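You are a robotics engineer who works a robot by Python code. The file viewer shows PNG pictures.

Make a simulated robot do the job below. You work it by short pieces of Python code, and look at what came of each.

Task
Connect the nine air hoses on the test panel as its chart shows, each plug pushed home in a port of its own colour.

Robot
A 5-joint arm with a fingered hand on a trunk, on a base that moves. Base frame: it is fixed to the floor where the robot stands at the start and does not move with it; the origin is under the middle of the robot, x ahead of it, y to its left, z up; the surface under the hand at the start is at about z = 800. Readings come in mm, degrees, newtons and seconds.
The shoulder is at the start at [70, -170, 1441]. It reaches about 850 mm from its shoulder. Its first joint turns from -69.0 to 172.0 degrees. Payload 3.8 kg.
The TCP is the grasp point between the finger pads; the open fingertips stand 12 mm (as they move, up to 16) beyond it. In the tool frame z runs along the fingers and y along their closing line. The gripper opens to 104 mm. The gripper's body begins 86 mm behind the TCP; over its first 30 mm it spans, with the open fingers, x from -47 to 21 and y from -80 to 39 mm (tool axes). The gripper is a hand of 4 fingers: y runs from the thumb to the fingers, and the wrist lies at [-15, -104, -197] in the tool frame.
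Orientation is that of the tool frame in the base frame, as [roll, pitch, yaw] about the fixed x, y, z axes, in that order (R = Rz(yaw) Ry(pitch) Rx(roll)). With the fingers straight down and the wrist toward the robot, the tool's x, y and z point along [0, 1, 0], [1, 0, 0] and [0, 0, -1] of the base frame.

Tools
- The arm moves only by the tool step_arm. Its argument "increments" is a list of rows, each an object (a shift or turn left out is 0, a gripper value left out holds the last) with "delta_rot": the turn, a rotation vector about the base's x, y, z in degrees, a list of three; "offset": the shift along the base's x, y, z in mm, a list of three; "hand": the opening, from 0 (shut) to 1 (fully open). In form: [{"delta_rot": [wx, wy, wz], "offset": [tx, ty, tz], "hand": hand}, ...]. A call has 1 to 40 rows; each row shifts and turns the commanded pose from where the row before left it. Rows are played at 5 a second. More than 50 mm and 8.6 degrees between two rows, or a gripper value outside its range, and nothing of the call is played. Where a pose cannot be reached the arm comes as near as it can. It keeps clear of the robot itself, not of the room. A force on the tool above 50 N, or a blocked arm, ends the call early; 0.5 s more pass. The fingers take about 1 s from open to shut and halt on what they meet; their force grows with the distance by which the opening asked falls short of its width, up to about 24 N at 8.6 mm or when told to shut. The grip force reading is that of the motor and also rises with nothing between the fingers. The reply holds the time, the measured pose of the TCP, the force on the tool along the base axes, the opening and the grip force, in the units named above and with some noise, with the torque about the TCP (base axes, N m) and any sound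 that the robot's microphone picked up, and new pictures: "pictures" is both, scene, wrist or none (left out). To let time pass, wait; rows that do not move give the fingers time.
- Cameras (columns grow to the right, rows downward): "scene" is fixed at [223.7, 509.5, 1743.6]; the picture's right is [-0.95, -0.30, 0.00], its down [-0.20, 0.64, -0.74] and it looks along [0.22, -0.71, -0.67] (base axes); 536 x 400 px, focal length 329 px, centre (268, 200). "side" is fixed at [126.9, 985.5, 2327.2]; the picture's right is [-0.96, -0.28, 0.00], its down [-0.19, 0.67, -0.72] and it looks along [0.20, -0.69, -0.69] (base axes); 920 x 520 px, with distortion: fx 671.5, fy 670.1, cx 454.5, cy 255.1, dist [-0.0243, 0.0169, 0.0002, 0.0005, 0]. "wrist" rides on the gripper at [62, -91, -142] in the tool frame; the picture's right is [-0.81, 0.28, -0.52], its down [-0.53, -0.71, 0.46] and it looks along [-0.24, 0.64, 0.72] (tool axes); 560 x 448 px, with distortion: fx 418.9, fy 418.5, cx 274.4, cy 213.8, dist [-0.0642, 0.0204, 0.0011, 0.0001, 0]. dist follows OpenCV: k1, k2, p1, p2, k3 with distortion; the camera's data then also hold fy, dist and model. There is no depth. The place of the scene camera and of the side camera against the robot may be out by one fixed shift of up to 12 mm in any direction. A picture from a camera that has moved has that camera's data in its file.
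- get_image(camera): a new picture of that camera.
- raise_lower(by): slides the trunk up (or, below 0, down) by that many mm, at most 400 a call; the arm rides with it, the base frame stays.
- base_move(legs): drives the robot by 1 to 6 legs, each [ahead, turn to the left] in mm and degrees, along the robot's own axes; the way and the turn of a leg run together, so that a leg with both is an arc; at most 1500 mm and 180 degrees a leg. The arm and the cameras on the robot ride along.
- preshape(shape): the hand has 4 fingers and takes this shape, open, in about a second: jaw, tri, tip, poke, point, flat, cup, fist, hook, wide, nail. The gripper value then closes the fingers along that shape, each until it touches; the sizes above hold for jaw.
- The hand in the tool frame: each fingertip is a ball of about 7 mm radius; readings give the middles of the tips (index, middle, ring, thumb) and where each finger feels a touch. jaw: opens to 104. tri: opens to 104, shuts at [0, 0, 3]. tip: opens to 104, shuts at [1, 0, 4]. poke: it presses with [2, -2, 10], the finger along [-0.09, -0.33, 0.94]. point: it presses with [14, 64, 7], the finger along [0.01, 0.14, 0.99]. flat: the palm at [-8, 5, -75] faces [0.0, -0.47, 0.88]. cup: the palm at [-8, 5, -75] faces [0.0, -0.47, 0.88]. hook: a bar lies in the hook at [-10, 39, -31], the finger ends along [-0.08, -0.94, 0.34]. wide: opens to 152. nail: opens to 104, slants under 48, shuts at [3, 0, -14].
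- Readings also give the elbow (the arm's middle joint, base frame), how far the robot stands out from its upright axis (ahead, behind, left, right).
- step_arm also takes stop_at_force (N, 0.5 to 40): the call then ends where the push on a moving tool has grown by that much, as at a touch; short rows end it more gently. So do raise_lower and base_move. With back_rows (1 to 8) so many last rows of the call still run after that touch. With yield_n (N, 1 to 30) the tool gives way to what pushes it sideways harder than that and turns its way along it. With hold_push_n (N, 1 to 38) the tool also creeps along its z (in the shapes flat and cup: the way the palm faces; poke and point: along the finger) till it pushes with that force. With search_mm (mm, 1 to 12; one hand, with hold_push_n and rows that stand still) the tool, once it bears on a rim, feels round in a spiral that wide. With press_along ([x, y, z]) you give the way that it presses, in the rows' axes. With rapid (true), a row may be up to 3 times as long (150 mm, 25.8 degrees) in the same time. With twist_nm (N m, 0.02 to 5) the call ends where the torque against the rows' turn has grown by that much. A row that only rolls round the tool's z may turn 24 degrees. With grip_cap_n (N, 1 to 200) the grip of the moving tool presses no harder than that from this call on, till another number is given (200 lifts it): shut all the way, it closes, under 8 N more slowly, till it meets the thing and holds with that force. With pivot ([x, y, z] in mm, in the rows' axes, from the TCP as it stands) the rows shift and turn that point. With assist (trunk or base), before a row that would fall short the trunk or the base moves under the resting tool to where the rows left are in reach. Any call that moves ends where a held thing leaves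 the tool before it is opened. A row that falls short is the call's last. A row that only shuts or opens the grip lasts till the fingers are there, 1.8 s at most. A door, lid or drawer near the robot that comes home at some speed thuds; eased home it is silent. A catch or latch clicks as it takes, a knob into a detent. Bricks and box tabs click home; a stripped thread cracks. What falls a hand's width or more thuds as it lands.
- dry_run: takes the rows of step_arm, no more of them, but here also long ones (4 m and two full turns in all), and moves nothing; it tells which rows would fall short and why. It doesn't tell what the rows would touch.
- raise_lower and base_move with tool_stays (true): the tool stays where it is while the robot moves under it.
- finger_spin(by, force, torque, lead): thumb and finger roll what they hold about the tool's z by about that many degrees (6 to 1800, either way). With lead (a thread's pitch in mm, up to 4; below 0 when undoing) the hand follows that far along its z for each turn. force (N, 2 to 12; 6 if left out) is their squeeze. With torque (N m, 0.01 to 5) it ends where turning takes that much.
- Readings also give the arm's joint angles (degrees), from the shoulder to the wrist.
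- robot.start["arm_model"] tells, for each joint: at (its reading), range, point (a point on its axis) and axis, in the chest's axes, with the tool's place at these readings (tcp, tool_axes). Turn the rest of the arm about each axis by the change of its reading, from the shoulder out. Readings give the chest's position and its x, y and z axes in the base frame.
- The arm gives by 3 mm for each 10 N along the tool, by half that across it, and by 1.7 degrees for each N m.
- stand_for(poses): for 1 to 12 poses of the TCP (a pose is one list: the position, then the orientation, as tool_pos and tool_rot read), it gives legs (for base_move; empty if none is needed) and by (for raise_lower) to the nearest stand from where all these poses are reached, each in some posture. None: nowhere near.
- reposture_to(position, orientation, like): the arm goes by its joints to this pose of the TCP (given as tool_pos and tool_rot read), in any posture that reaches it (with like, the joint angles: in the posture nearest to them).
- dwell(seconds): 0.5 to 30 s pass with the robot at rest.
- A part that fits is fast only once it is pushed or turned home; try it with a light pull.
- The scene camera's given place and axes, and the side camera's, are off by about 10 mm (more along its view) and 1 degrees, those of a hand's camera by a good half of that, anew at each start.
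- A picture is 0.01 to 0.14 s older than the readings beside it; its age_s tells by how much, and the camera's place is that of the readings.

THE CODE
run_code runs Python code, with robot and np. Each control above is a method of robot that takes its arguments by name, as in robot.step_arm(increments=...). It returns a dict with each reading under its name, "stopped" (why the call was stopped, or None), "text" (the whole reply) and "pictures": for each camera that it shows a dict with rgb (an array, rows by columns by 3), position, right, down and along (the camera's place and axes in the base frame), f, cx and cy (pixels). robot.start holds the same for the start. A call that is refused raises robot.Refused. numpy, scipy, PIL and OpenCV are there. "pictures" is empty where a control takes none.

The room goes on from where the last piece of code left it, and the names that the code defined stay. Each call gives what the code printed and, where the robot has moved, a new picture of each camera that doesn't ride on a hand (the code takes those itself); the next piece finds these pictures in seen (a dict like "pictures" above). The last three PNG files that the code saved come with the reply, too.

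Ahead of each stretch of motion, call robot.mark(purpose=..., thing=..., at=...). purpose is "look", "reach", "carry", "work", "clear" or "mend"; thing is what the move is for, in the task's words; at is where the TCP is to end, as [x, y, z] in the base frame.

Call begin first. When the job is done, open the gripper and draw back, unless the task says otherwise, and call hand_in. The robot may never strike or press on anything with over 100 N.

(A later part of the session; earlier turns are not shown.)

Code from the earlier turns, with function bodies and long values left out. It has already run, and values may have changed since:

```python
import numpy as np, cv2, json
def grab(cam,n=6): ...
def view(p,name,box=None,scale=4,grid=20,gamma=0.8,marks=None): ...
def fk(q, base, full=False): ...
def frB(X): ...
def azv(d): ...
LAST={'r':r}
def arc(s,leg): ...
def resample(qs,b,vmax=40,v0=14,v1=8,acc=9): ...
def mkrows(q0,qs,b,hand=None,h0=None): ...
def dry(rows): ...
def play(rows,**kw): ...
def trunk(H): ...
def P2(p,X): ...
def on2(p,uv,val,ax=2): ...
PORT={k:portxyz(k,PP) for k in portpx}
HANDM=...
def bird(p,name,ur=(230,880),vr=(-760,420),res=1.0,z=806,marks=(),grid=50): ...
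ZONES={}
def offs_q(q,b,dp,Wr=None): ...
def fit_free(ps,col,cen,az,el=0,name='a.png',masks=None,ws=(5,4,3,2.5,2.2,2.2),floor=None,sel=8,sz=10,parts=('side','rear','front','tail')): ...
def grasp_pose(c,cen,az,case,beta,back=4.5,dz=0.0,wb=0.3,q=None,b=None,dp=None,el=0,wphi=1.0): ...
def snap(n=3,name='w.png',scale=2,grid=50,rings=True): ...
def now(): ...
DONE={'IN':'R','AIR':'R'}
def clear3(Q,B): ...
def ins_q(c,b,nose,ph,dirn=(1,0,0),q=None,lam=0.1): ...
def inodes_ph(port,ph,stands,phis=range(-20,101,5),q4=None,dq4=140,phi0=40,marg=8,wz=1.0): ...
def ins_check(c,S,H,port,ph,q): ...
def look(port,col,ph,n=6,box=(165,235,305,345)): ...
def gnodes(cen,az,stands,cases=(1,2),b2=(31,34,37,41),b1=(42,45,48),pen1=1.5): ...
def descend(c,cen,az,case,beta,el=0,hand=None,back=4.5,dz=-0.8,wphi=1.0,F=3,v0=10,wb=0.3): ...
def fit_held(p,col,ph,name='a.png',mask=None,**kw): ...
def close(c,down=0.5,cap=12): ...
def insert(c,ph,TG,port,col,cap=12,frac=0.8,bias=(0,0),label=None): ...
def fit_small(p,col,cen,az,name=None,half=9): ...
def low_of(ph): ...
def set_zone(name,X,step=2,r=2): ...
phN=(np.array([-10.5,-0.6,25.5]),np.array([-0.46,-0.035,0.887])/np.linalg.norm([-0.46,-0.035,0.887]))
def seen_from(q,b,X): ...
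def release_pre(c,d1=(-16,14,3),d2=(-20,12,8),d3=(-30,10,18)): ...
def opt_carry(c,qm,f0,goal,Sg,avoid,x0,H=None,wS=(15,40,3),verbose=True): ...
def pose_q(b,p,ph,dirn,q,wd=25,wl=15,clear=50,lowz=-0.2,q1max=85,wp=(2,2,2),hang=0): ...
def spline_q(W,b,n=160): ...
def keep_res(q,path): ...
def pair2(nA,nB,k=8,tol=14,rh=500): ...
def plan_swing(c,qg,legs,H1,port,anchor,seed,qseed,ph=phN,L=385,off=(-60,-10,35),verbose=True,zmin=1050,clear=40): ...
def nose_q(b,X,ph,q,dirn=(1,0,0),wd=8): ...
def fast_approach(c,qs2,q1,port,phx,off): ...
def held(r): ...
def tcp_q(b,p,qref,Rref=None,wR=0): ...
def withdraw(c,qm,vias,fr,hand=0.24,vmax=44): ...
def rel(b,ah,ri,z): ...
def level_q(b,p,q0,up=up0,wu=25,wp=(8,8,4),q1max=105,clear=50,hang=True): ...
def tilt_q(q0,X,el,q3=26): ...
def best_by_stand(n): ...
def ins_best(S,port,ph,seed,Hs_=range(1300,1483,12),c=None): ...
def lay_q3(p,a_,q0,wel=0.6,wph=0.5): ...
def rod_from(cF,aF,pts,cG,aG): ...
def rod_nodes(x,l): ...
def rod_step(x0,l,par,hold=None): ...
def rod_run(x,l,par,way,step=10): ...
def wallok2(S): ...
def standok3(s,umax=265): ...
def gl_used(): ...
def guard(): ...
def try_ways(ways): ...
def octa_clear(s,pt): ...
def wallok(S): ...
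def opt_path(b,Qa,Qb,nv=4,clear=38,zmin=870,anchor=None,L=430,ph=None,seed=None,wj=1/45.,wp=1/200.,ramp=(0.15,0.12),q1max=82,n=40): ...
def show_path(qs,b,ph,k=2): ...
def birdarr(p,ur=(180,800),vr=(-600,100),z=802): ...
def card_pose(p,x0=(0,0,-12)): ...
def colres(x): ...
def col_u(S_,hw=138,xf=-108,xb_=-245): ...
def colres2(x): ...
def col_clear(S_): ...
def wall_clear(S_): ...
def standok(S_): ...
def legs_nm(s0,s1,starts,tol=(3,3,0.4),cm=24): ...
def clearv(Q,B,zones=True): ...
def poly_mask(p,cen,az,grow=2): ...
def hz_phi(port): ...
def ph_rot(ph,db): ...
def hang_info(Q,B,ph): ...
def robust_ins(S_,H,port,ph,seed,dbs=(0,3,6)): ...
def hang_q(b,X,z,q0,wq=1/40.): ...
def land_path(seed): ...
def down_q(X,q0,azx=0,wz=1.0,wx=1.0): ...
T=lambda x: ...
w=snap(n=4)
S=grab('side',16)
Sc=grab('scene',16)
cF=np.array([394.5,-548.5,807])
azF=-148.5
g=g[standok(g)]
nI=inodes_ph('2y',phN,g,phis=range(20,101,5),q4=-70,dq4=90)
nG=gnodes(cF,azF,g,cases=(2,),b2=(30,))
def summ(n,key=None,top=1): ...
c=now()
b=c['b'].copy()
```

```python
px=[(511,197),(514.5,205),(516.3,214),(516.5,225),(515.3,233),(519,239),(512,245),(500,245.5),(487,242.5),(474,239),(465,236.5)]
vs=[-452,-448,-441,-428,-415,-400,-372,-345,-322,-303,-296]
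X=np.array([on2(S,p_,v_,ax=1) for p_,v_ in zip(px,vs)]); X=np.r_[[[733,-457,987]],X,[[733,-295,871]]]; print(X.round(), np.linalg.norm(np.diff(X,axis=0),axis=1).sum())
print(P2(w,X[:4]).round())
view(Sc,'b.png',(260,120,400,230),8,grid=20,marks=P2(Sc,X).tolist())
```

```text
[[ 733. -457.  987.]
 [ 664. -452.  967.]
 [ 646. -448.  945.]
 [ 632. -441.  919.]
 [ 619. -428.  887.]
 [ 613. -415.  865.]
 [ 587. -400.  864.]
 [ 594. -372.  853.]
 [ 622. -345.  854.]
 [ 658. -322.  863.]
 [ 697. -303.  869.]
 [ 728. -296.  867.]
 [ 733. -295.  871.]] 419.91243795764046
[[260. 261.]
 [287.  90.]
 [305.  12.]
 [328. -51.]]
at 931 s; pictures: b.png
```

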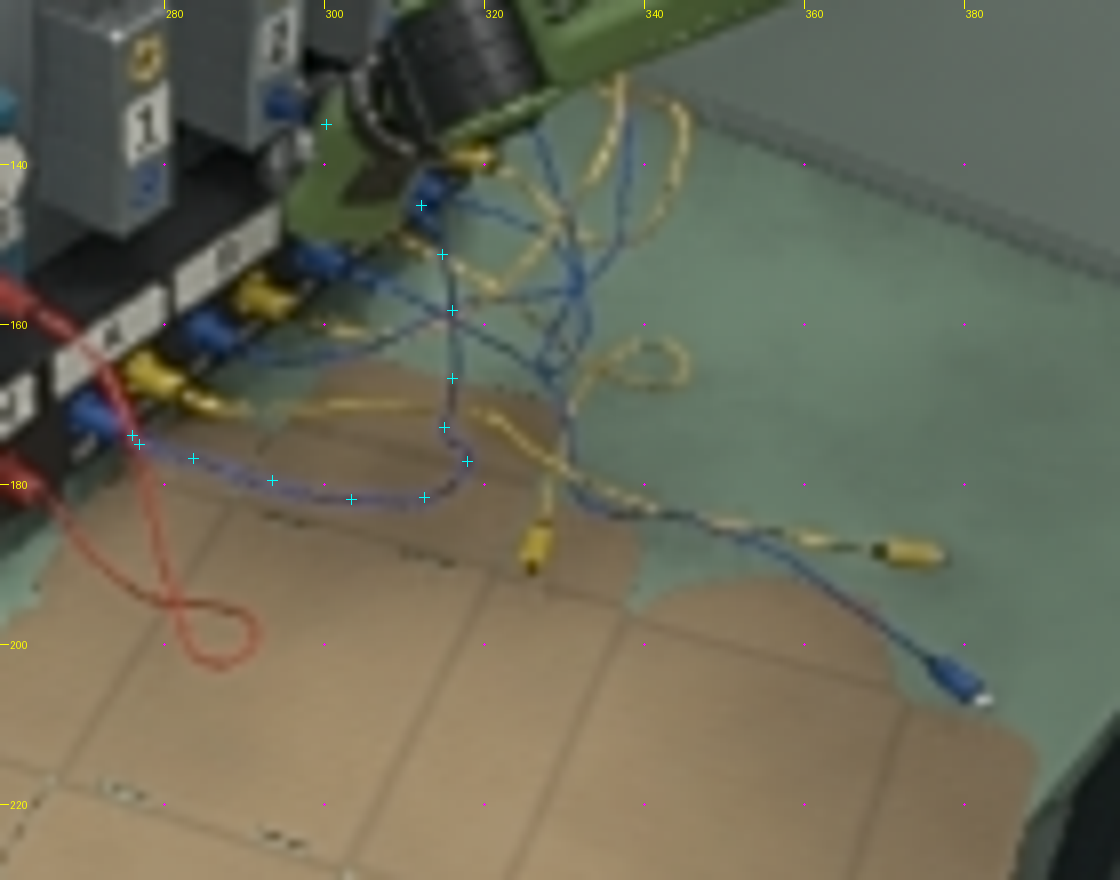

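```python
XB3=X.copy(); Xi=np.array([np.interp(np.linspace(0,len(X)-1,25),np.arange(len(X)),X[:,j]) for j in range(3)]).T
set_zone('h2b',Xi,step=2,r=2); ZONES['p2b']=([733,-465,979],[768,-449,995])
H1=1400; b1=np.r_[b[:3],H1]
qg,i=grasp_pose(c,cF,azF,2,30.3,q=np.array([-21,31,68,-107,78.]),b=b1,dz=-1.3); print(qg.round(),i,[float(x[0].round()) for x in clear3(qg,b1)])
q0,e=ins_q(c,b1,PORT['2y'],phN,q=[-40,65,105,-60,-55]); ins_check(c,b1,H1,'2y',phN,q0)
pre=release_pre(c,(-14,14,3),(-20,14,8),(-30,8,16))
print(np.array([fk(q,b)[0] for q in pre[::6]]).round().tolist(), clear3(pre[::4],b)[1].round())
# hover: the grasp posture with the trunk still high
qh=offs_q(qg,b1,azv(azF)*-6+[0,0,0]); print(fk(qh,b)[0].round(),seen_from(qh,b,cF))
path=opt_path(b,pre[[0,12,24,36]],[qh],nv=3,clear=40,zmin=880)
qs=resample(path,b,vmax=44,v0=7,v1=8); print(len(qs)); show_path(qs,b,phN)
```

```text
[ -21.   31.   68. -107.   78.] {'e': 0.0, 'beta': 29.8, 'phi': 0.1, 'yaw': -0.1} [9.0, 67.0, 110.0, 152.0]
1400 [-35.  68. 109. -89. -79.] [-30.  66. 104. -85. -84.] [-26.  65. 100. -83. -87.] e 0.0 0.0 phi 72.7 73.4 dir [-0.  0.] [-0.  0.] [ 0. -0.] clear [25.0, 27.0, 163.0, 291.0]
[[748.0, -455.0, 989.0], [741.0, -448.0, 990.0], [734.0, -441.0, 992.0], [724.0, -434.0, 996.0], [714.0, -427.0, 1000.0], [699.0, -423.0, 1008.0], [684.0, -419.0, 1016.0]] [ 0.  5. 10. 14. 19. 24. 28. 31. 34. 37.]
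[ 406. -542.  886.] [116. 266. 197.]
cost 1.85 [[-30, 52, 110, -83, -37], [-26, 43, 98, -95, 0], [-22, 37, 82, -102, 38]]
29
[[ -23   51   83  -51  -74  744 -450  990   -2   -1   -2   40    5  159]
 [ -26   51   92  -58  -72  716 -427  999   -2   -2   -2   68   28  184]
 [ -33   54  106  -69  -60  669 -415 1027   -7   -1   -3  113   49  229]
 [ -32   53  110  -78  -47  650 -416 1039  -20    1   -4  124   63  243]
 [ -30   52  110  -84  -36  633 -425 1038  -33    2   -5  127   65  245]
 [ -28   49  107  -88  -24  611 -440 1024  -47    2   -6  131   55  238]
 [ -27   46  103  -92  -13  586 -459 1003  -62    2   -6  141   48  225]
 [ -26   43   98  -94   -1  558 -477  980  -76    2   -7  154   43  209]
 [ -25   41   93  -97   11  531 -492  959  -90    3   -7  140   42  194]
 [ -24   39   88  -99   23  507 -504  942 -104    3   -8  125   41  181]
 [ -22   37   83 -101   36  484 -514  926 -117    3   -9  112   50  169]
 [ -22   35   78 -103   50  460 -523  911 -129    2   -9  101   57  160]
 [ -21   33   73 -105   64  433 -533  897 -141    0  -10   92   71  155]
 [ -21   32   69 -107   73  414 -539  889 -148   -2  -10   87   82  154]
 [ -21   31   68 -107   77  406 -542  886 -151   -2  -10   86   79  154]]
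at 931 s; pictures: none, as the robot has not moved
```

```python
rows=[{'hand':0.24}]+mkrows(c['q'],qs,b); print(dry(rows))
robot.mark(purpose='clear',thing='blue plug in cylinder 2 lower port',at=list(frB(fk(qs[3],b)[0])))
r=play(rows[:4],stop_at_force=4,grip_cap_n=12)
if r['stopped'] is None:
    robot.mark(purpose='reach',thing='free plug of the valve A yellow hose',at=list(frB(cF)))
    r=play(rows[4:])
w0=snap(); c=now()
cen,az,el=fit_free([w0],'y',cF,azF,masks=[HANDM],floor=800,sel=2,ws=(8,6,4,3,2.5,2.2))
```

```text
every row is in reach
t 934.4 stopped: None | p [ 711.1 -425.7 1000.4] q [-26.4  51.   92.9 -58.7 -71.9] b [  58.1 -222.1   46.7 1474.9] | F [-0.3  0.1  0.3] w 23.9 g 0.0 | fk err [-0.7  0.4  1.4] [ 0.2  0.2 -0.1]
    {"joints allow a turn about the tool's z of": [0.0, -10.0]}
t 940.1 stopped: None | p [ 403.3 -541.7  885.8] q [ -20.9   30.8   68.  -107.    77.4] b [  58.2 -222.    46.7 1474.9] | F [ 0.4 -0.2 -1.1] w 23.9 g 0.1 | fk err [ 1.7 -0.   2.2] [ 0.1 -0.1  0.1]
    {"joints allow a turn about the tool's z of": [0.0, 0.0]}
free fit [ 395.2 -548.7  807.2 -151.4    0.9   -0.2] n [101] rms 0.36
at 940 s; pictures: scene, side, w.png, a.png
```

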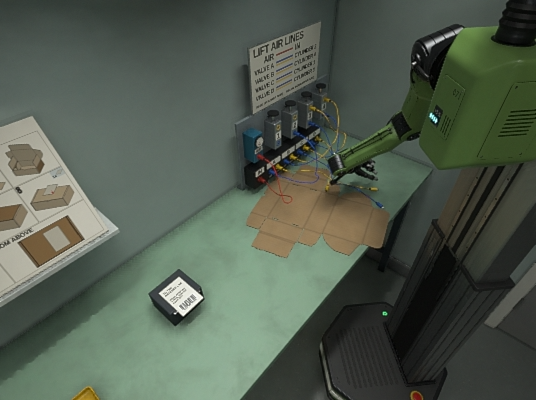

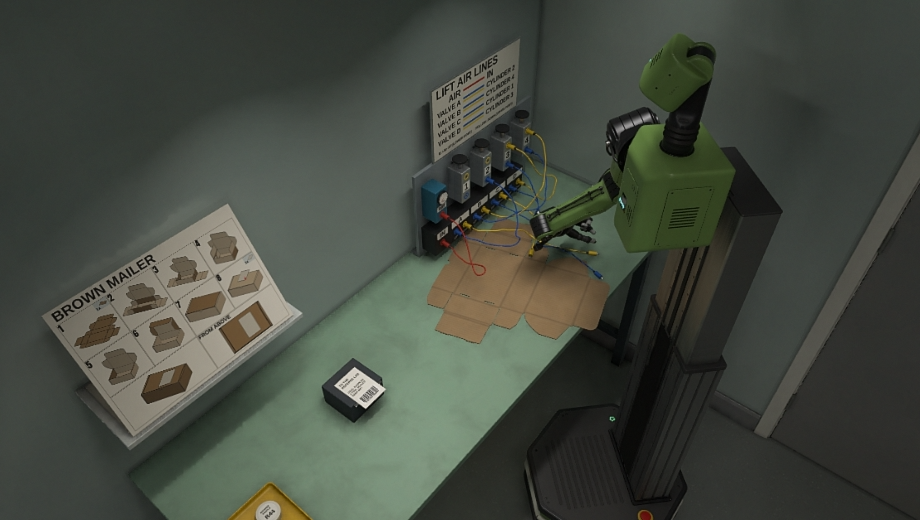

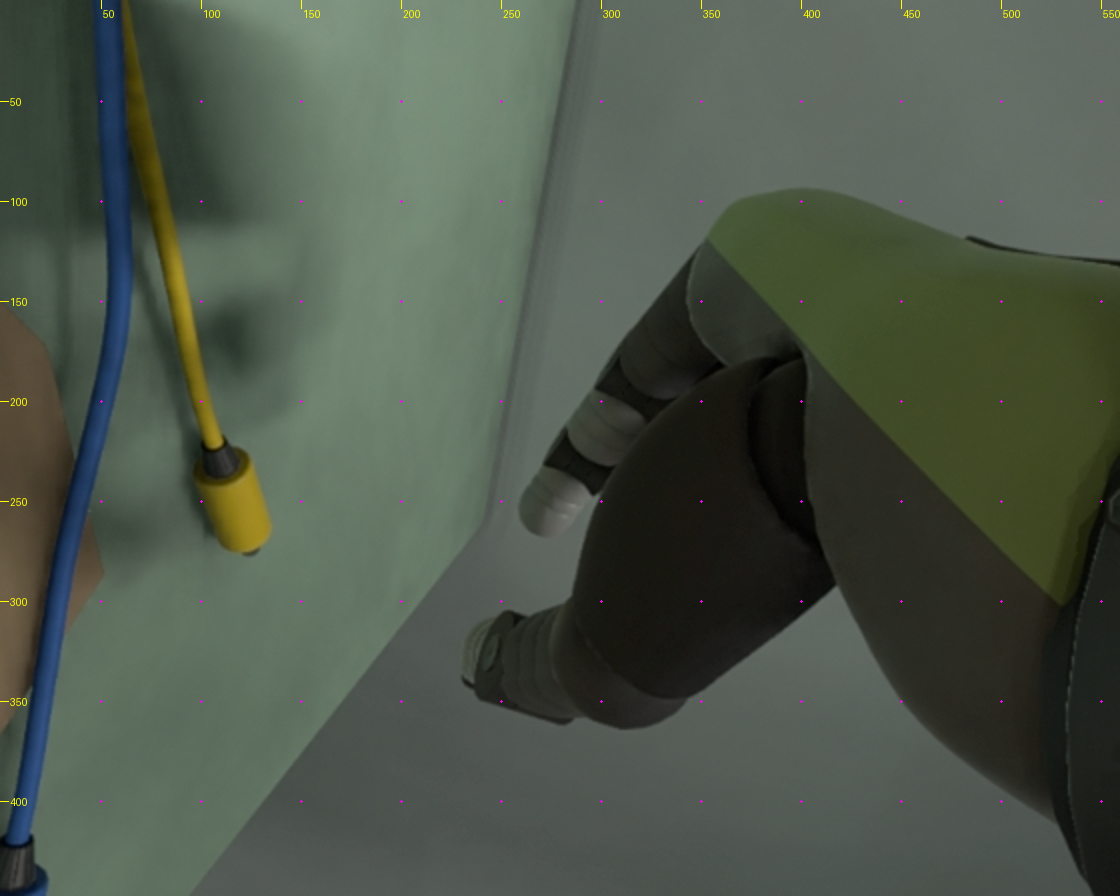

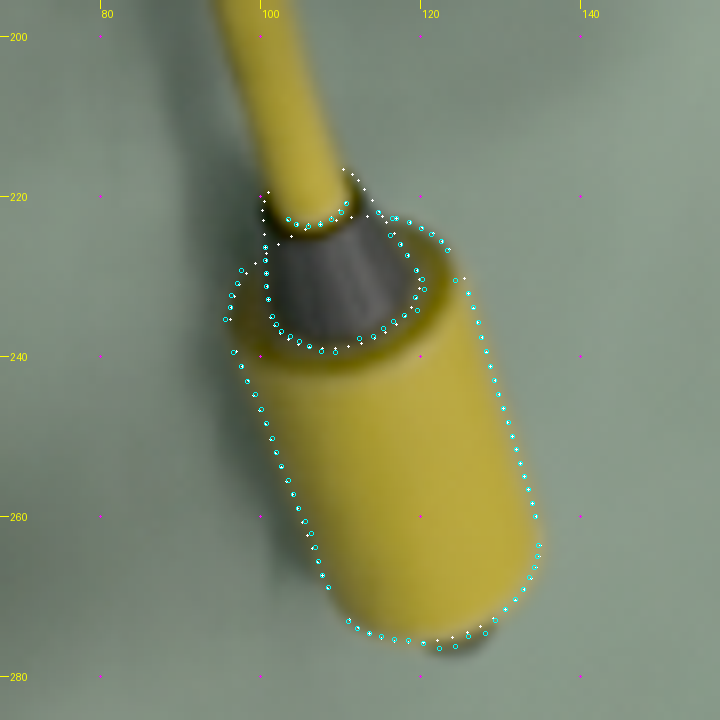

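```python
b=c['b'].copy()
for H in (1400,1410,1420,1430,1440):
    b1=np.r_[b[:3],H]; qg,i=grasp_pose(c,cen,az,2,30.3,b=b1,dz=-1.3); qh=offs_q(qg,b1,azv(az)*-6+[0,0,26]); print(H,qg.round(),i,qh.round(),robust_ins(b1,H,'2y',phN,[-30,66,104,-85,-84],dbs=(0,3)).round(1).tolist())
```

```text
1400 [ -18.   31.   62. -107.   76.] {'e': 0.0, 'beta': 27.4, 'phi': 0.3, 'yaw': -0.5} [ -20.   32.   70. -113.   76.] [[73.0, 73.6, 0.0, 25.7, 100.0], [74.6, 75.3, 0.0, 26.9, 99.1]]
1410 [ -17.   30.   61. -105.   77.] {'e': 0.0, 'beta': 28.9, 'phi': 0.2, 'yaw': -0.2} [ -20.   32.   68. -111.   77.] [[75.2, 75.6, 0.0, 26.7, 99.1], [76.6, 77.1, 0.0, 28.1, 98.1]]
1420 [ -17.   30.   59. -102.   78.] {'e': 0.0, 'beta': 30.3, 'phi': -0.0, 'yaw': 0.0} [ -20.   31.   66. -108.   78.] [[77.5, 77.5, 0.0, 27.8, 98.1], [78.6, 78.9, 0.0, 29.3, 97.2]]
1430 [ -16.   29.   57. -100.   79.] {'e': 0.0, 'beta': 31.8, 'phi': -0.2, 'yaw': 0.3} [ -19.   31.   65. -106.   79.] [[79.7, 79.5, 0.0, 28.9, 97.1], [80.6, 80.6, 0.0, 30.5, 96.2]]
1440 [-15.  29.  55. -97.  80.] {'e': 0.0, 'beta': 33.3, 'phi': -0.4, 'yaw': 0.5} [ -19.   30.   63. -104.   80.] [[82.0, 81.4, 0.0, 30.0, 96.0], [82.6, 82.4, 0.0, 31.7, 95.1]]
at 940 s; pictures: none, as the robot has not moved
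```

```python
trunk(1420); w=snap(); c=now(); b=c['b'].copy()
cen,az,el=fit_free([w0,w],'y',cen,az,masks=[HANDM,HANDM],ws=(4,3,2.5,2.2,2.2),floor=800,sel=2)
qg,i=grasp_pose(c,cen,az,2,30.3,dz=-1.3); print(qg.round(),i)
port='2y'; q0,e=ins_q(c,b,PORT[port],phN,q=[-30,66,104,-85,-84]); ins_check(c,b,b[3],port,phN,q0)
qa,e=ins_q(c,b,PORT[port]+[-24,0,2],phN,q=q0); qb_,e2=ins_q(c,b,PORT[port]+[-60,5,8],phN,q=qa,lam=0.3); print(qa.round(),e,qb_.round(),e2)
ql=offs_q(qg,b,[5,-1,14])
anchor=np.array([650,-410,850.])
path=opt_path(b,[qg,ql],[qb_,qa],nv=4,clear=38,zmin=880,anchor=anchor,L=300,ph=phN)
qs=resample(path,b,vmax=42,v0=8,v1=6); print(len(qs)); show_path(qs,b,phN)
```

```text
t 941.3 stopped: None | p [ 403.6 -542.5  831.5] q [ -20.8   30.8   68.  -107.    77.4] b [  59.1 -223.1   46.7 1421.1] | F [-0.4  0.2  0.7] w 23.9 g 0.2 | fk err [ 0.4 -0.4  1.9] [-0.  -0.   0.1]
free fit [ 395.9 -547.7  808.  -151.4    1.    -0.3] n [100, 89] rms 0.57
[ -17.   30.   59. -102.   78.] {'e': 0.0, 'beta': 30.5, 'phi': -0.0, 'yaw': 0.0}
1421.1 [-35.  66. 107. -84. -76.] [-29.  64. 101. -80. -82.] [-25.  62.  98. -78. -86.] e 0.0 0.0 phi 78.0 77.9 dir [ 0. -0.] [ 0. -0.] [ 0. -0.] clear [24.0, 28.0, 166.0, 285.0]
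[-34.  66. 106. -83. -78.] 0.00047964781916197256 [-40.  68. 114. -89. -71.] 0.0020094449732445444
cost 1.96 [[-26, 41, 80, -111, 57], [-32, 45, 95, -103, 27], [-37, 53, 106, -96, -7], [-41, 61, 114, -92, -42]]
30
[[ -17   30   61 -104   79  404 -544  815 -153   -3  -10   15   61  111]
 [ -20   34   68 -108   73  425 -556  850 -149    0  -10   47   54  117]
 [ -25   39   78 -111   61  457 -569  896 -138    6  -10   87   46  124]
 [ -28   42   85 -110   49  475 -566  918 -126    9   -9  107   41  137]
 [ -30   43   90 -106   37  487 -556  923 -113   10   -9  108   38  152]
 [ -32   45   95 -103   26  501 -545  929 -100   10   -8  109   40  165]
 [ -34   47  100 -100   14  521 -537  944  -87   10   -7  118   42  177]
 [ -36   50  104  -97    3  543 -529  963  -73   11   -6  132   40  187]
 [ -38   53  107  -96   -9  565 -520  982  -60   11   -5  145   38  196]
 [ -39   56  110  -94  -21  584 -510  999  -47   10   -4  157   38  204]
 [ -40   59  112  -93  -33  603 -497 1015  -34    9   -2  154   42  212]
 [ -41   62  114  -92  -45  623 -483 1033  -22    7   -1  148   46  219]
 [ -42   65  116  -91  -57  646 -467 1053  -10    4    1  135   46  224]
 [ -41   68  115  -89  -70  676 -451 1070   -1    0    2  107   48  222]
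 [ -35   66  108  -84  -77  712 -453 1066    0    0    2   72   35  200]]
at 941 s; pictures: scene, side, w.png, a.png
```

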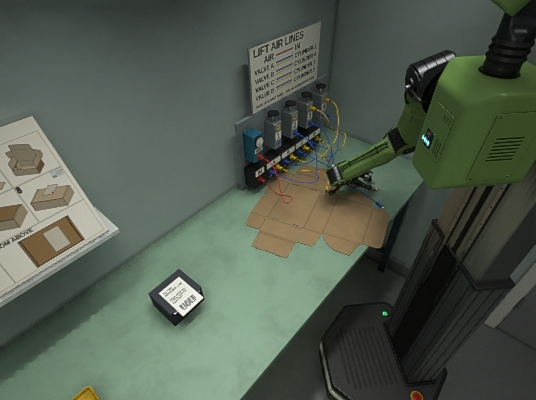

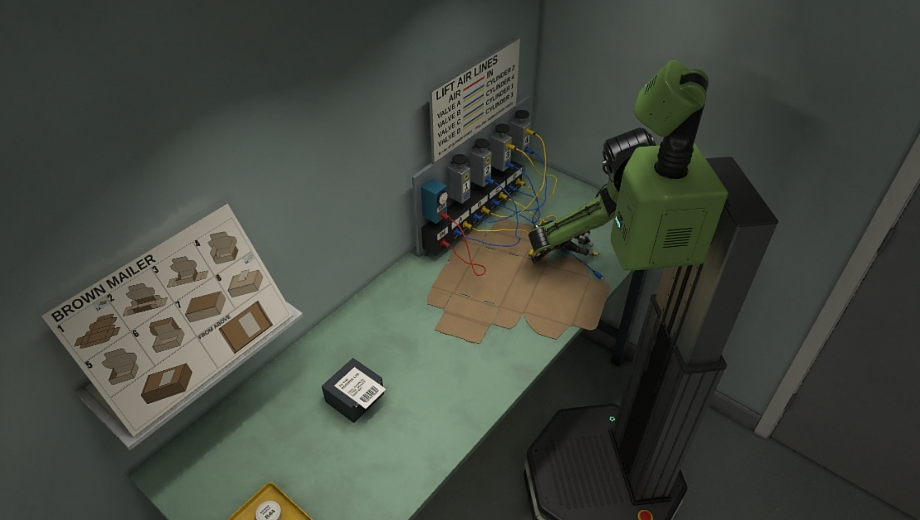

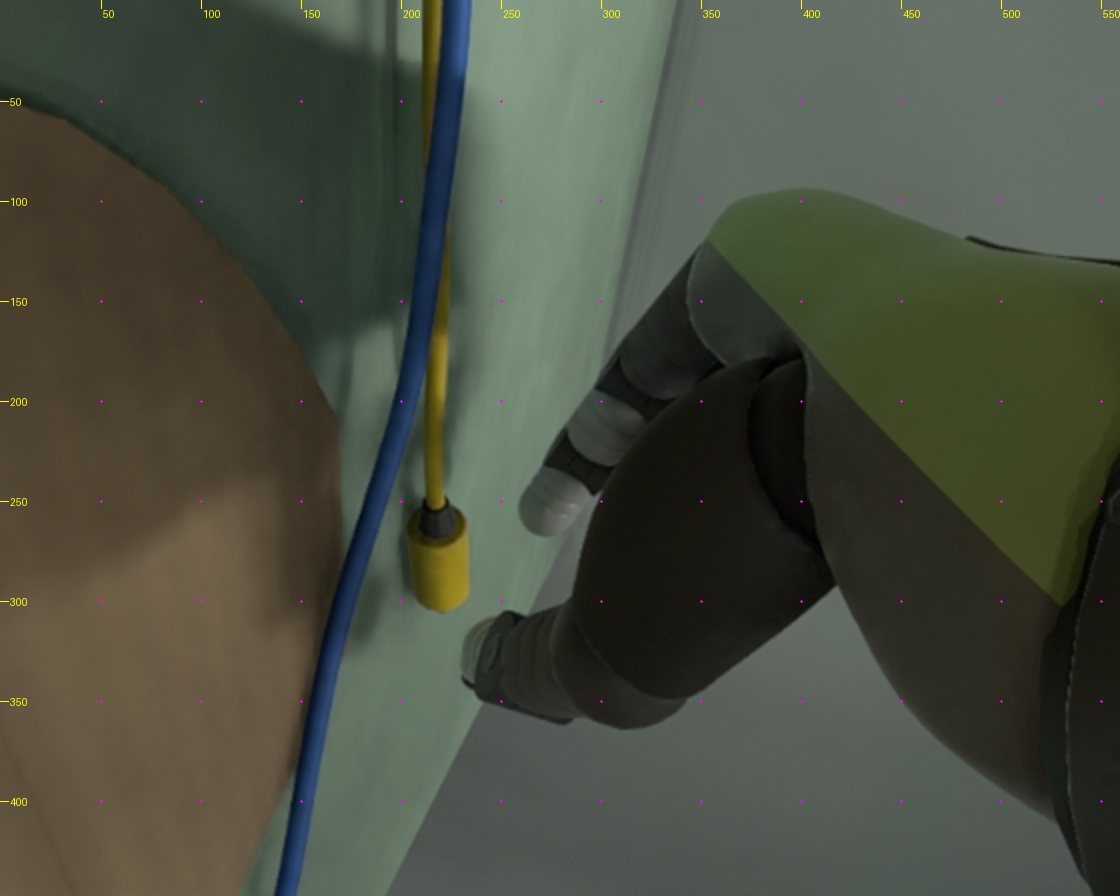

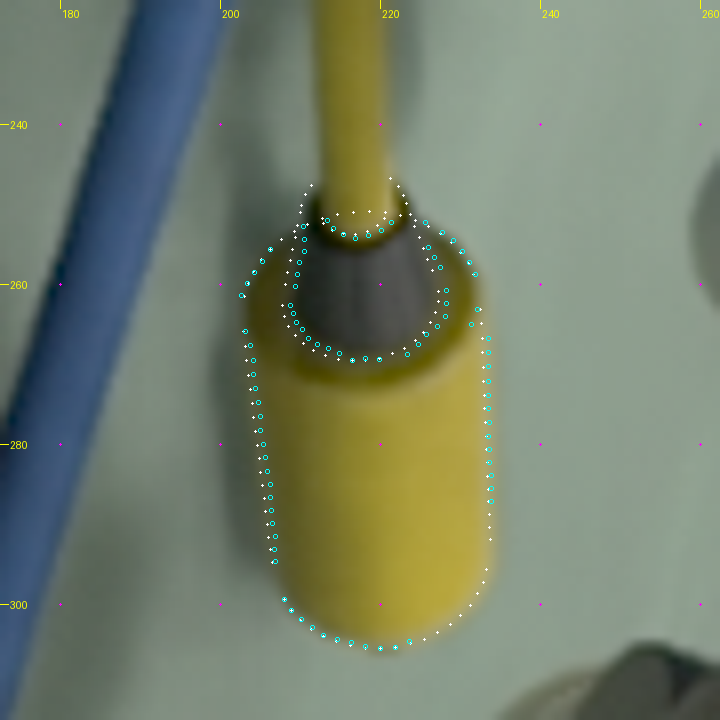

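```python
WV=[[-26,41,80,-111,57],[-32,45,95,-103,27],[-37,53,106,-96,-7],[-41,61,114,-92,-42]]
cen=np.array([395.9,-547.7,808.2])
c,w=descend(c,cen,az,2,30.3,hand=0.205,back=4.5,dz=-0.6,F=3)
view(w,'a.png',(215,235,305,345),8,grid=10)
print(P2(w,cen-13*azv(az)))
```

```text
{'e': 0.0, 'beta': 30.3, 'phi': -0.0, 'yaw': 0.0} [9.0, 60.0, 109.0, 153.0]
t 942.8 stopped: None | p [ 403.9 -544.2  809.8] q [ -16.5   29.7   58.5 -102.6   78.3] b [  59.2 -223.1   46.7 1421.2] | F [0.4 0.5 0.2] w 20.7 g 0.0 | fk err [0.3 1.4 0.3] [ 0.   0.1 -0.1]
    {"joints allow a turn about the tool's z of": [0.0, 0.0]}
[261.281 278.363]
at 943 s; pictures: scene, side, a.png
```

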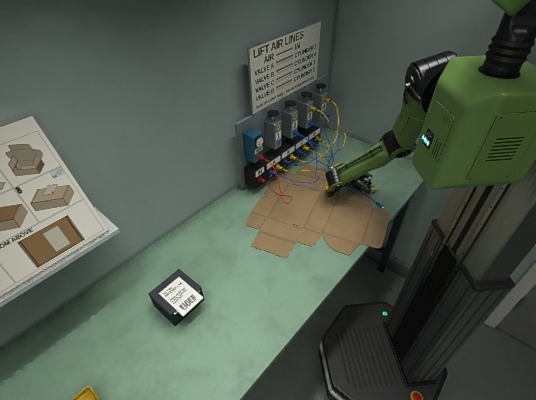

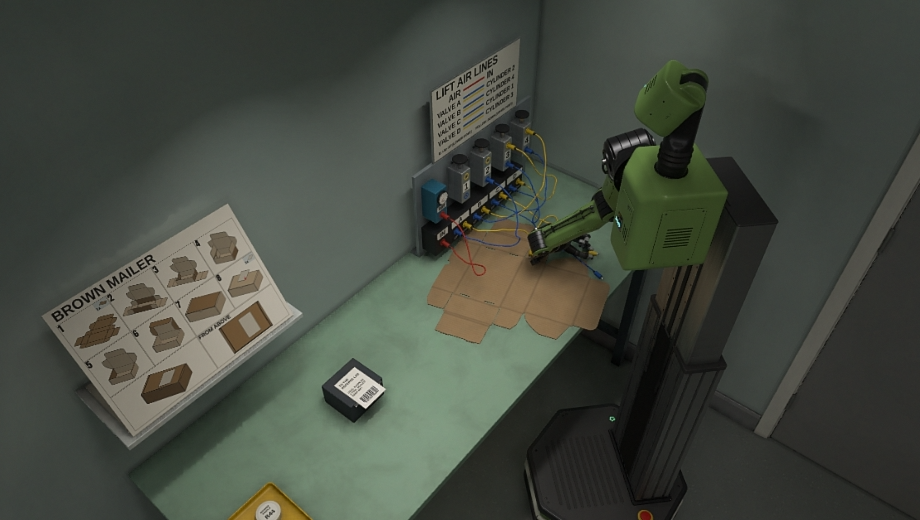

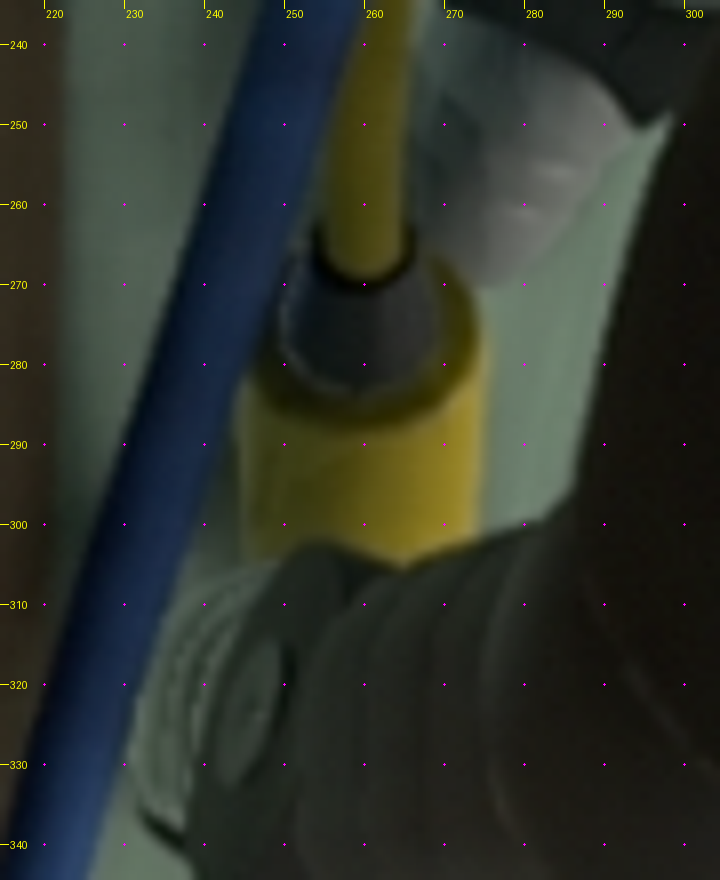

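```python
c,w=close(c,down=0.6,cap=12); r=LAST['r']
yg=(r['fingertips'][0][1]+r['fingertips'][3][1])/2
ph=fit_held(w,'y',phN,ygrip=yg); print(ph,low_of(ph))
```

```text
t 944.3 stopped: None | p [ 404.2 -544.3  809.8] q [ -16.5   29.7   58.5 -102.6   78.3] b [  59.2 -223.2   46.7 1421.2] | F [-0.2  0.1 -1.2] w 8.2 g 11.9 | fk err [0.6 1.4 0.3] [ 0.1  0.  -0.1]
    {'mean force': [0.18, -0.02, 0.44], 'touch': [[1.2, 5.6, 3.8], None, None, [0.0, -8.0, 2.9]], "joints allow a turn about the tool's z of": [0.0, 0.0]}
   tips [0.9, 9.6, 3.5] [0.3, -12.9, 3.6]
held n 42 rms 0.66 dr -0.2 | ahead 5.4 low -0.7 y -1.7 beta -31.5 yaw -1.9 nose [-14.3  -2.6  26.8]
(array([-14.286,  -2.569,  26.85 ]), array([-0.523, -0.033,  0.852])) -0.5252666345838668
at 944 s; pictures: scene, side, a.png
```

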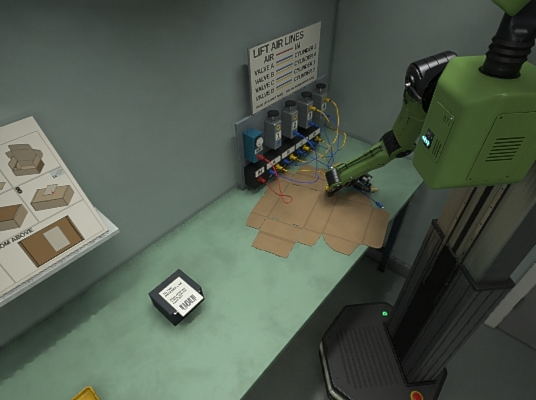

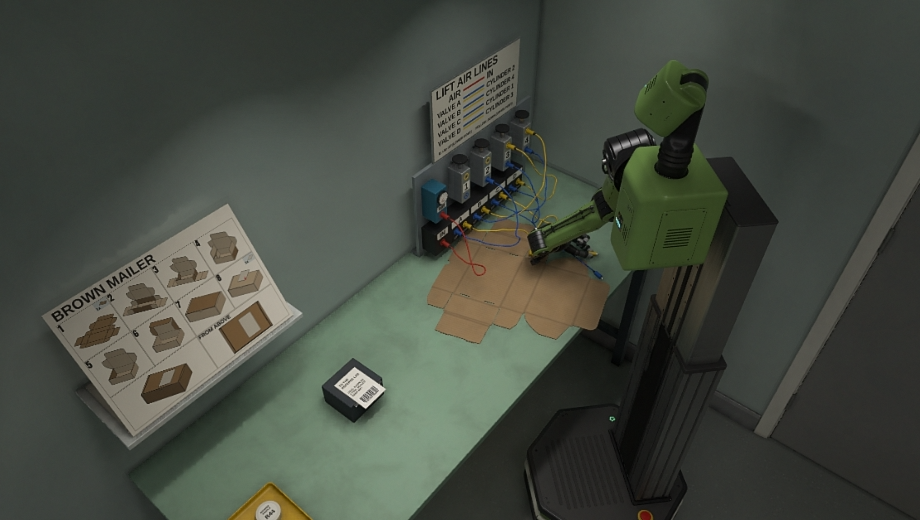

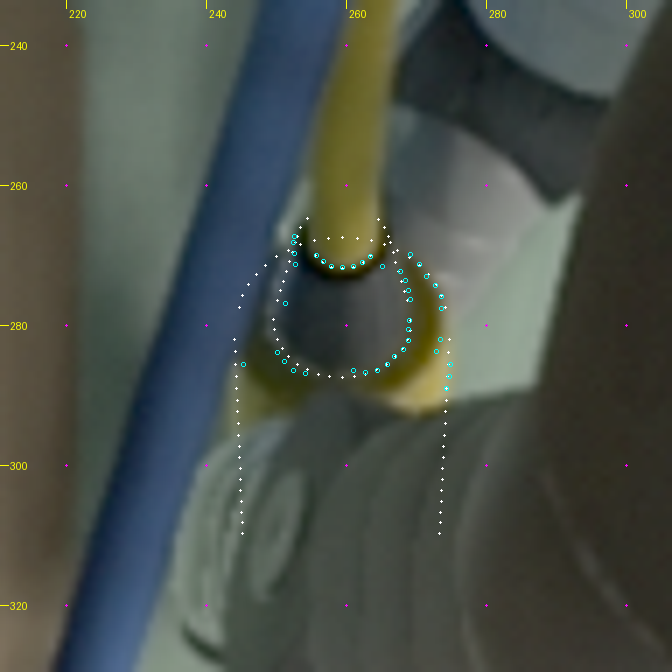

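```python
b=c['b'].copy(); phx=(ph[0]+[1.2,1.1,0],ph_rot(ph,-1.0)[1] if abs(ph_rot(ph,-1.0)[1][0])<abs(ph[1][0]) else ph_rot(ph,1.0)[1])
q0,e=ins_q(c,b,PORT[port],phx,q=[-29,64,101,-80,-82]); qa,e=ins_q(c,b,PORT[port]+[-24,0,2],phx,q=q0); qb_,e2=ins_q(c,b,PORT[port]+[-60,5,8],phx,q=qa,lam=0.3)
ql=offs_q(c['q'],b,[6,-4,12])
W=[c['q'],ql]+WV+[qb_,qa]
qs=resample(spline_q(W,b),b,vmax=44,v0=8,v1=6); env=clearv(qs,b)[0]; assert env[4:].min()>25 and e<0.5,(env,e)
robot.mark(purpose='carry',thing='yellow plug of the valve A hose to cylinder 2 upper port',at=list(frB(fk(qa,b)[0])))
r=play(mkrows(c['q'],qs,b))
if held(r):
    c,w,ph,TG=look(port,'y',phx,n=3); print(low_of(ph),r['fingertips'][0],r['fingertips'][3])
```

```text
t 950.5 stopped: None | p [ 713.5 -454.7 1065.9] q [-31.5  63.8 105.8 -85.7 -77.8] b [  59.2 -223.2   46.7 1421.2] | F [0.1 0.2 0.4] w 8.2 g 12.0 | fk err [-1.   1.2  1.7] [-0.   0.  -0.1]
    {'touch': [[1.0, 5.2, 4.5], None, None, [-0.4, -7.6, 3.1]], "joints allow a turn about the tool's z of": [10.0, 0.0]}
rings ['Cy', 'Db', '1y', '2y', '3b', '3y', '4b'] [ 2.07 -0.63  0.6   0.22  0.14 -0.03] max res 0.8
held n 62 rms 0.43 dr -0.0 | ahead 6.1 low -0.1 y -0.9 beta -29.8 yaw -1.4 nose [-13.4  -1.6  28.2]
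TG [-0.1 -0.1 -0.4] nose-port [-21.8  -0.9   2.8] dir [-0.8 -0.7] rear [-57.   -0.4   3.3]
0.038995397566592885 [0.9, 9.6, 3.5] [0.3, -12.9, 3.6]
at 951 s; pictures: scene, side, a.png
```

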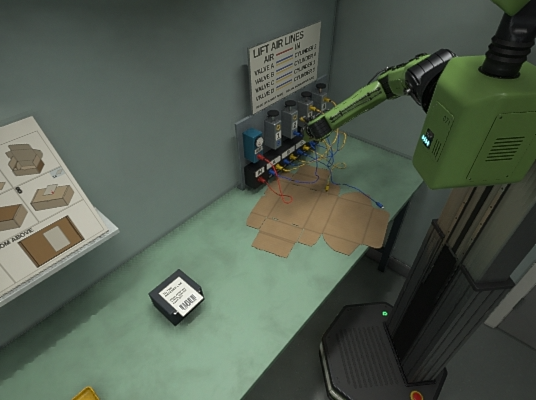

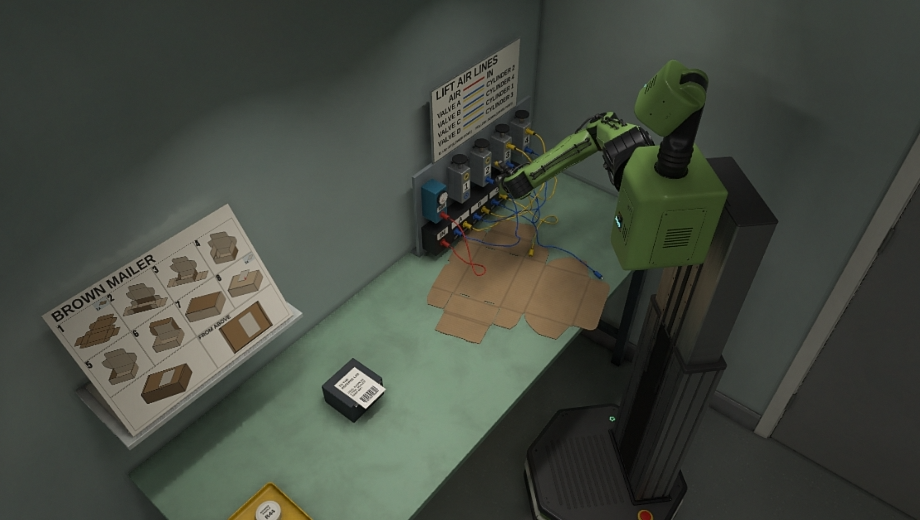

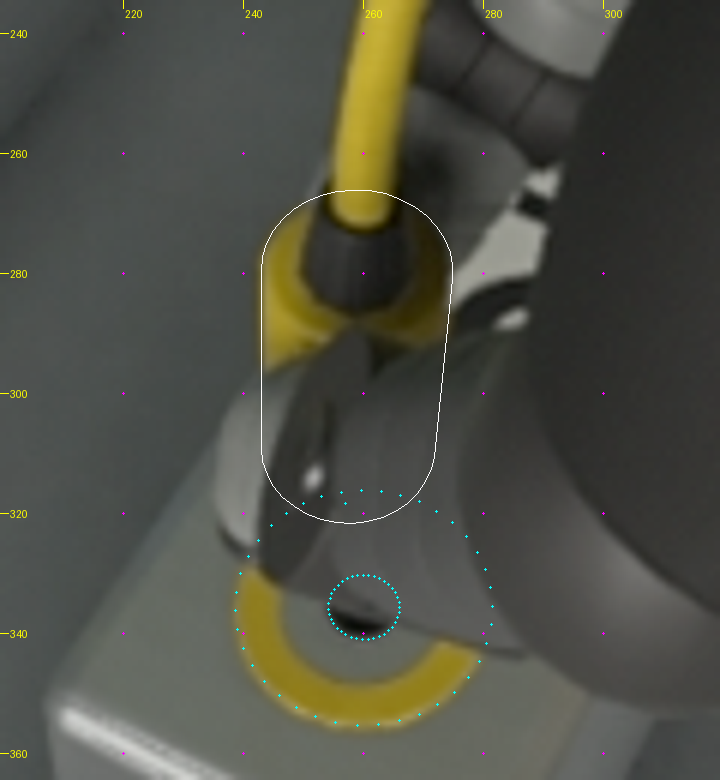

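```python
ph=fit_held(w,'y',ph,ygrip=-1.3,name=None)
c,w,ph,TG,ok=insert(c,ph,TG,port,'y',cap=12,frac=0.9,label='yellow plug into cylinder 2 upper port'); print(ok)
```

```text
held n 62 rms 0.44 dr -0.0 | ahead 5.5 low -0.2 y -1.3 beta -29.7 yaw -1.4 nose [-13.2  -2.   27.7]
end q [-27.  62. 100. -80. -81.] dir [-0.1 -0.1]
t 953.1 stopped: stopped in row 10: the force on the tool changed by as much as was asked; the commanded pose now lies on the row's line, as far along as the tool got | p [ 739.9 -455.1 1060.7] q [-27.8  62.9 100.7 -80.6 -80.4] b [  59.1 -223.2   46.7 1421.2] | F [ 0.6 -0.9 -1.2] w 8.3 g 11.7 | fk err [-1.1  0.6  0. ] [0.1 0.1 0. ]
    {'touch': [[0.4, 5.5, 3.7], None, None, [1.1, -8.1, 3.4]], "joints allow a turn about the tool's z of": [10.0, 0.0], 'stopped in row 10': "the force on the tool changed by as much as was asked; the commanded pose now lies on the row's line, as far along as the tool got"}
rings ['Cb', 'Cy', 'Db', 'Dy', '1y', '3b', '3y', '4b'] [ 1.65 -0.04  1.3   0.23  0.16 -0.03] max res 0.6
held n 62 rms 0.44 dr -0.1 | ahead 5.4 low 0.2 y -0.9 beta -28.2 yaw -1.5 nose [-12.2  -1.6  28.1]
TG [-0.  -0.  -0.1] nose-port [ 3.4 -1.1 -1.1] dir [-1.3  0.2] rear [-31.7  -0.2  -1.2]
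t 955.3 stopped: None | p [ 748.8 -453.7 1062.2] q [-25.1  61.7  98.4 -79.8 -82.9] b [  56.  -221.9   46.7 1422.4] | F [-10.7  -0.1  -3.3] w 7.8 g 17.8 | fk err [1.1 0.1 1.5] [-0.  -0.   0.1]
    {'touch': [[0.5, 5.7, 3.5], None, None, [2.3, -8.4, 3.0]], "joints allow a turn about the tool's z of": [10.0, 0.0], 'heard': 'snap'}
rings ['Cb', 'Cy', 'Db', 'Dy', '1y', '3b', '3y', '4b'] [ 1.95 -0.74  1.05  0.23  0.12 -0.06] max res 0.6
held n 62 rms 0.47 dr -0.1 | ahead 3.6 low 0.7 y -0.9 beta -28.5 yaw -1.4 nose [-10.9  -1.5  26.7]
SNAP nose [ 9.9 -1.1 -0.5]
t 956.6 stopped: None | p [ 747.3 -455.3 1061.5] q [-26.6  62.6  99.6 -80.1 -81.5] b [  59.1 -222.8   46.7 1421.8] | F [ 3.2 -1.  -1.1] w 7.4 g 17.9 | fk err [ 0.2 -0.2 -0.9] [0.1 0.1 0.1]
    {'mean force': [1.51, -2.65, -0.8], 'touch': [[1.6, 5.6, 4.1], None, None, [0.9, -7.6, 3.4]], "joints allow a turn about the tool's z of": [10.0, 0.0]}
rings ['Cb', 'Db', 'Dy', '3b', '3y', '4b'] [ 1.05  0.18  0.81  0.18  0.05 -0.01] max res 0.7
held n 57 rms 0.38 dr -0.1 | ahead 5.3 low 0.3 y -0.8 beta -28.0 yaw -1.5 nose [-11.9  -1.6  28.1]
PULL [ 2.4 -1.8 -0.8] nose [ 9.6 -0.7 -0.3]
True
at 957 s; pictures: scene, side, a.png
```

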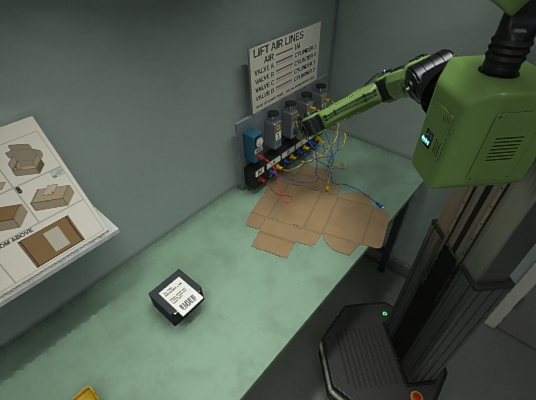

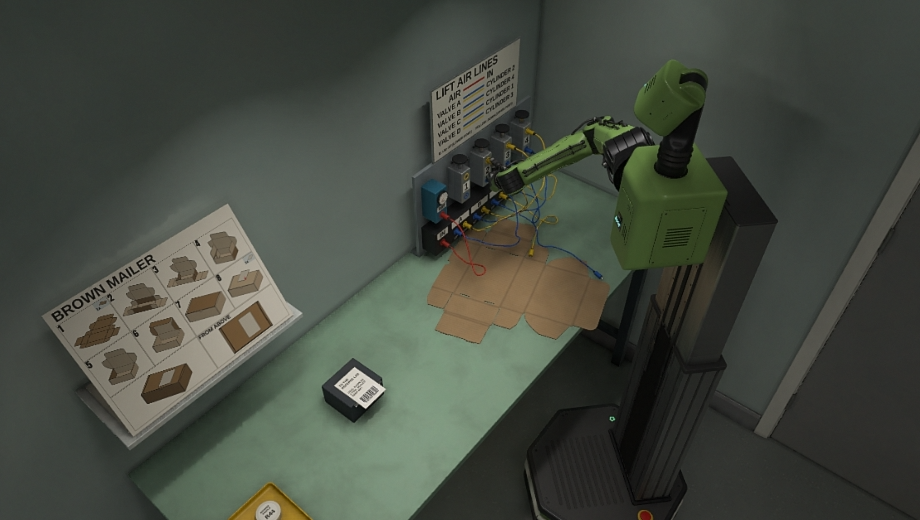

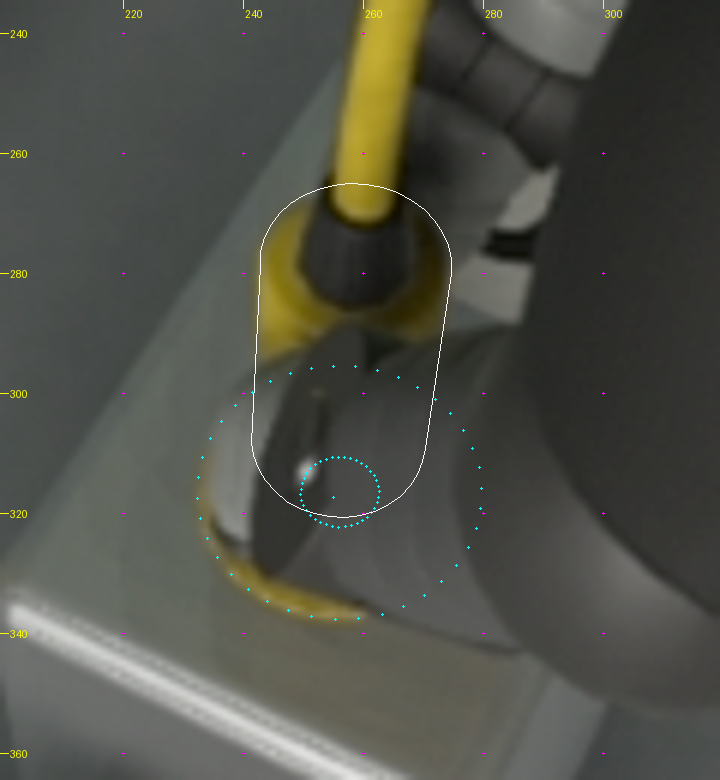

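```python
DONE['2y']='Y3'
S=grab('side',16); Sc=grab('scene',16); w=snap(n=4)
view(S,'a.png',(420,130,630,300),5.5,grid=20)
bird(S,'c.png',ur=(250,800),vr=(-720,-220),res=0.6,z=808)
for nm,col,c0,a0 in (('B1f','b',(331,-475,807),162),('Y1f','y',(553,-423,809.5),113)):
    print(nm); fit_small(S,col,c0,a0); fit_small(Sc,col,c0,a0,half=7)
```

```text
rings ['Cb', 'Db', 'Dy', '3b', '3y', '4b'] [ 1.02  0.17  0.81  0.18  0.05 -0.  ] max res 0.7
B1f
small fit [ 331.  -475.5  162.2] 8.531
small fit [ 331.2 -476.1  161.5] 6.979
Y1f
small fit [ 553.2 -425.1  116.6] 3.485
small fit [ 553.  -425.1  115.4] 3.258
at 957 s; pictures: w.png, a.png, c.png
```

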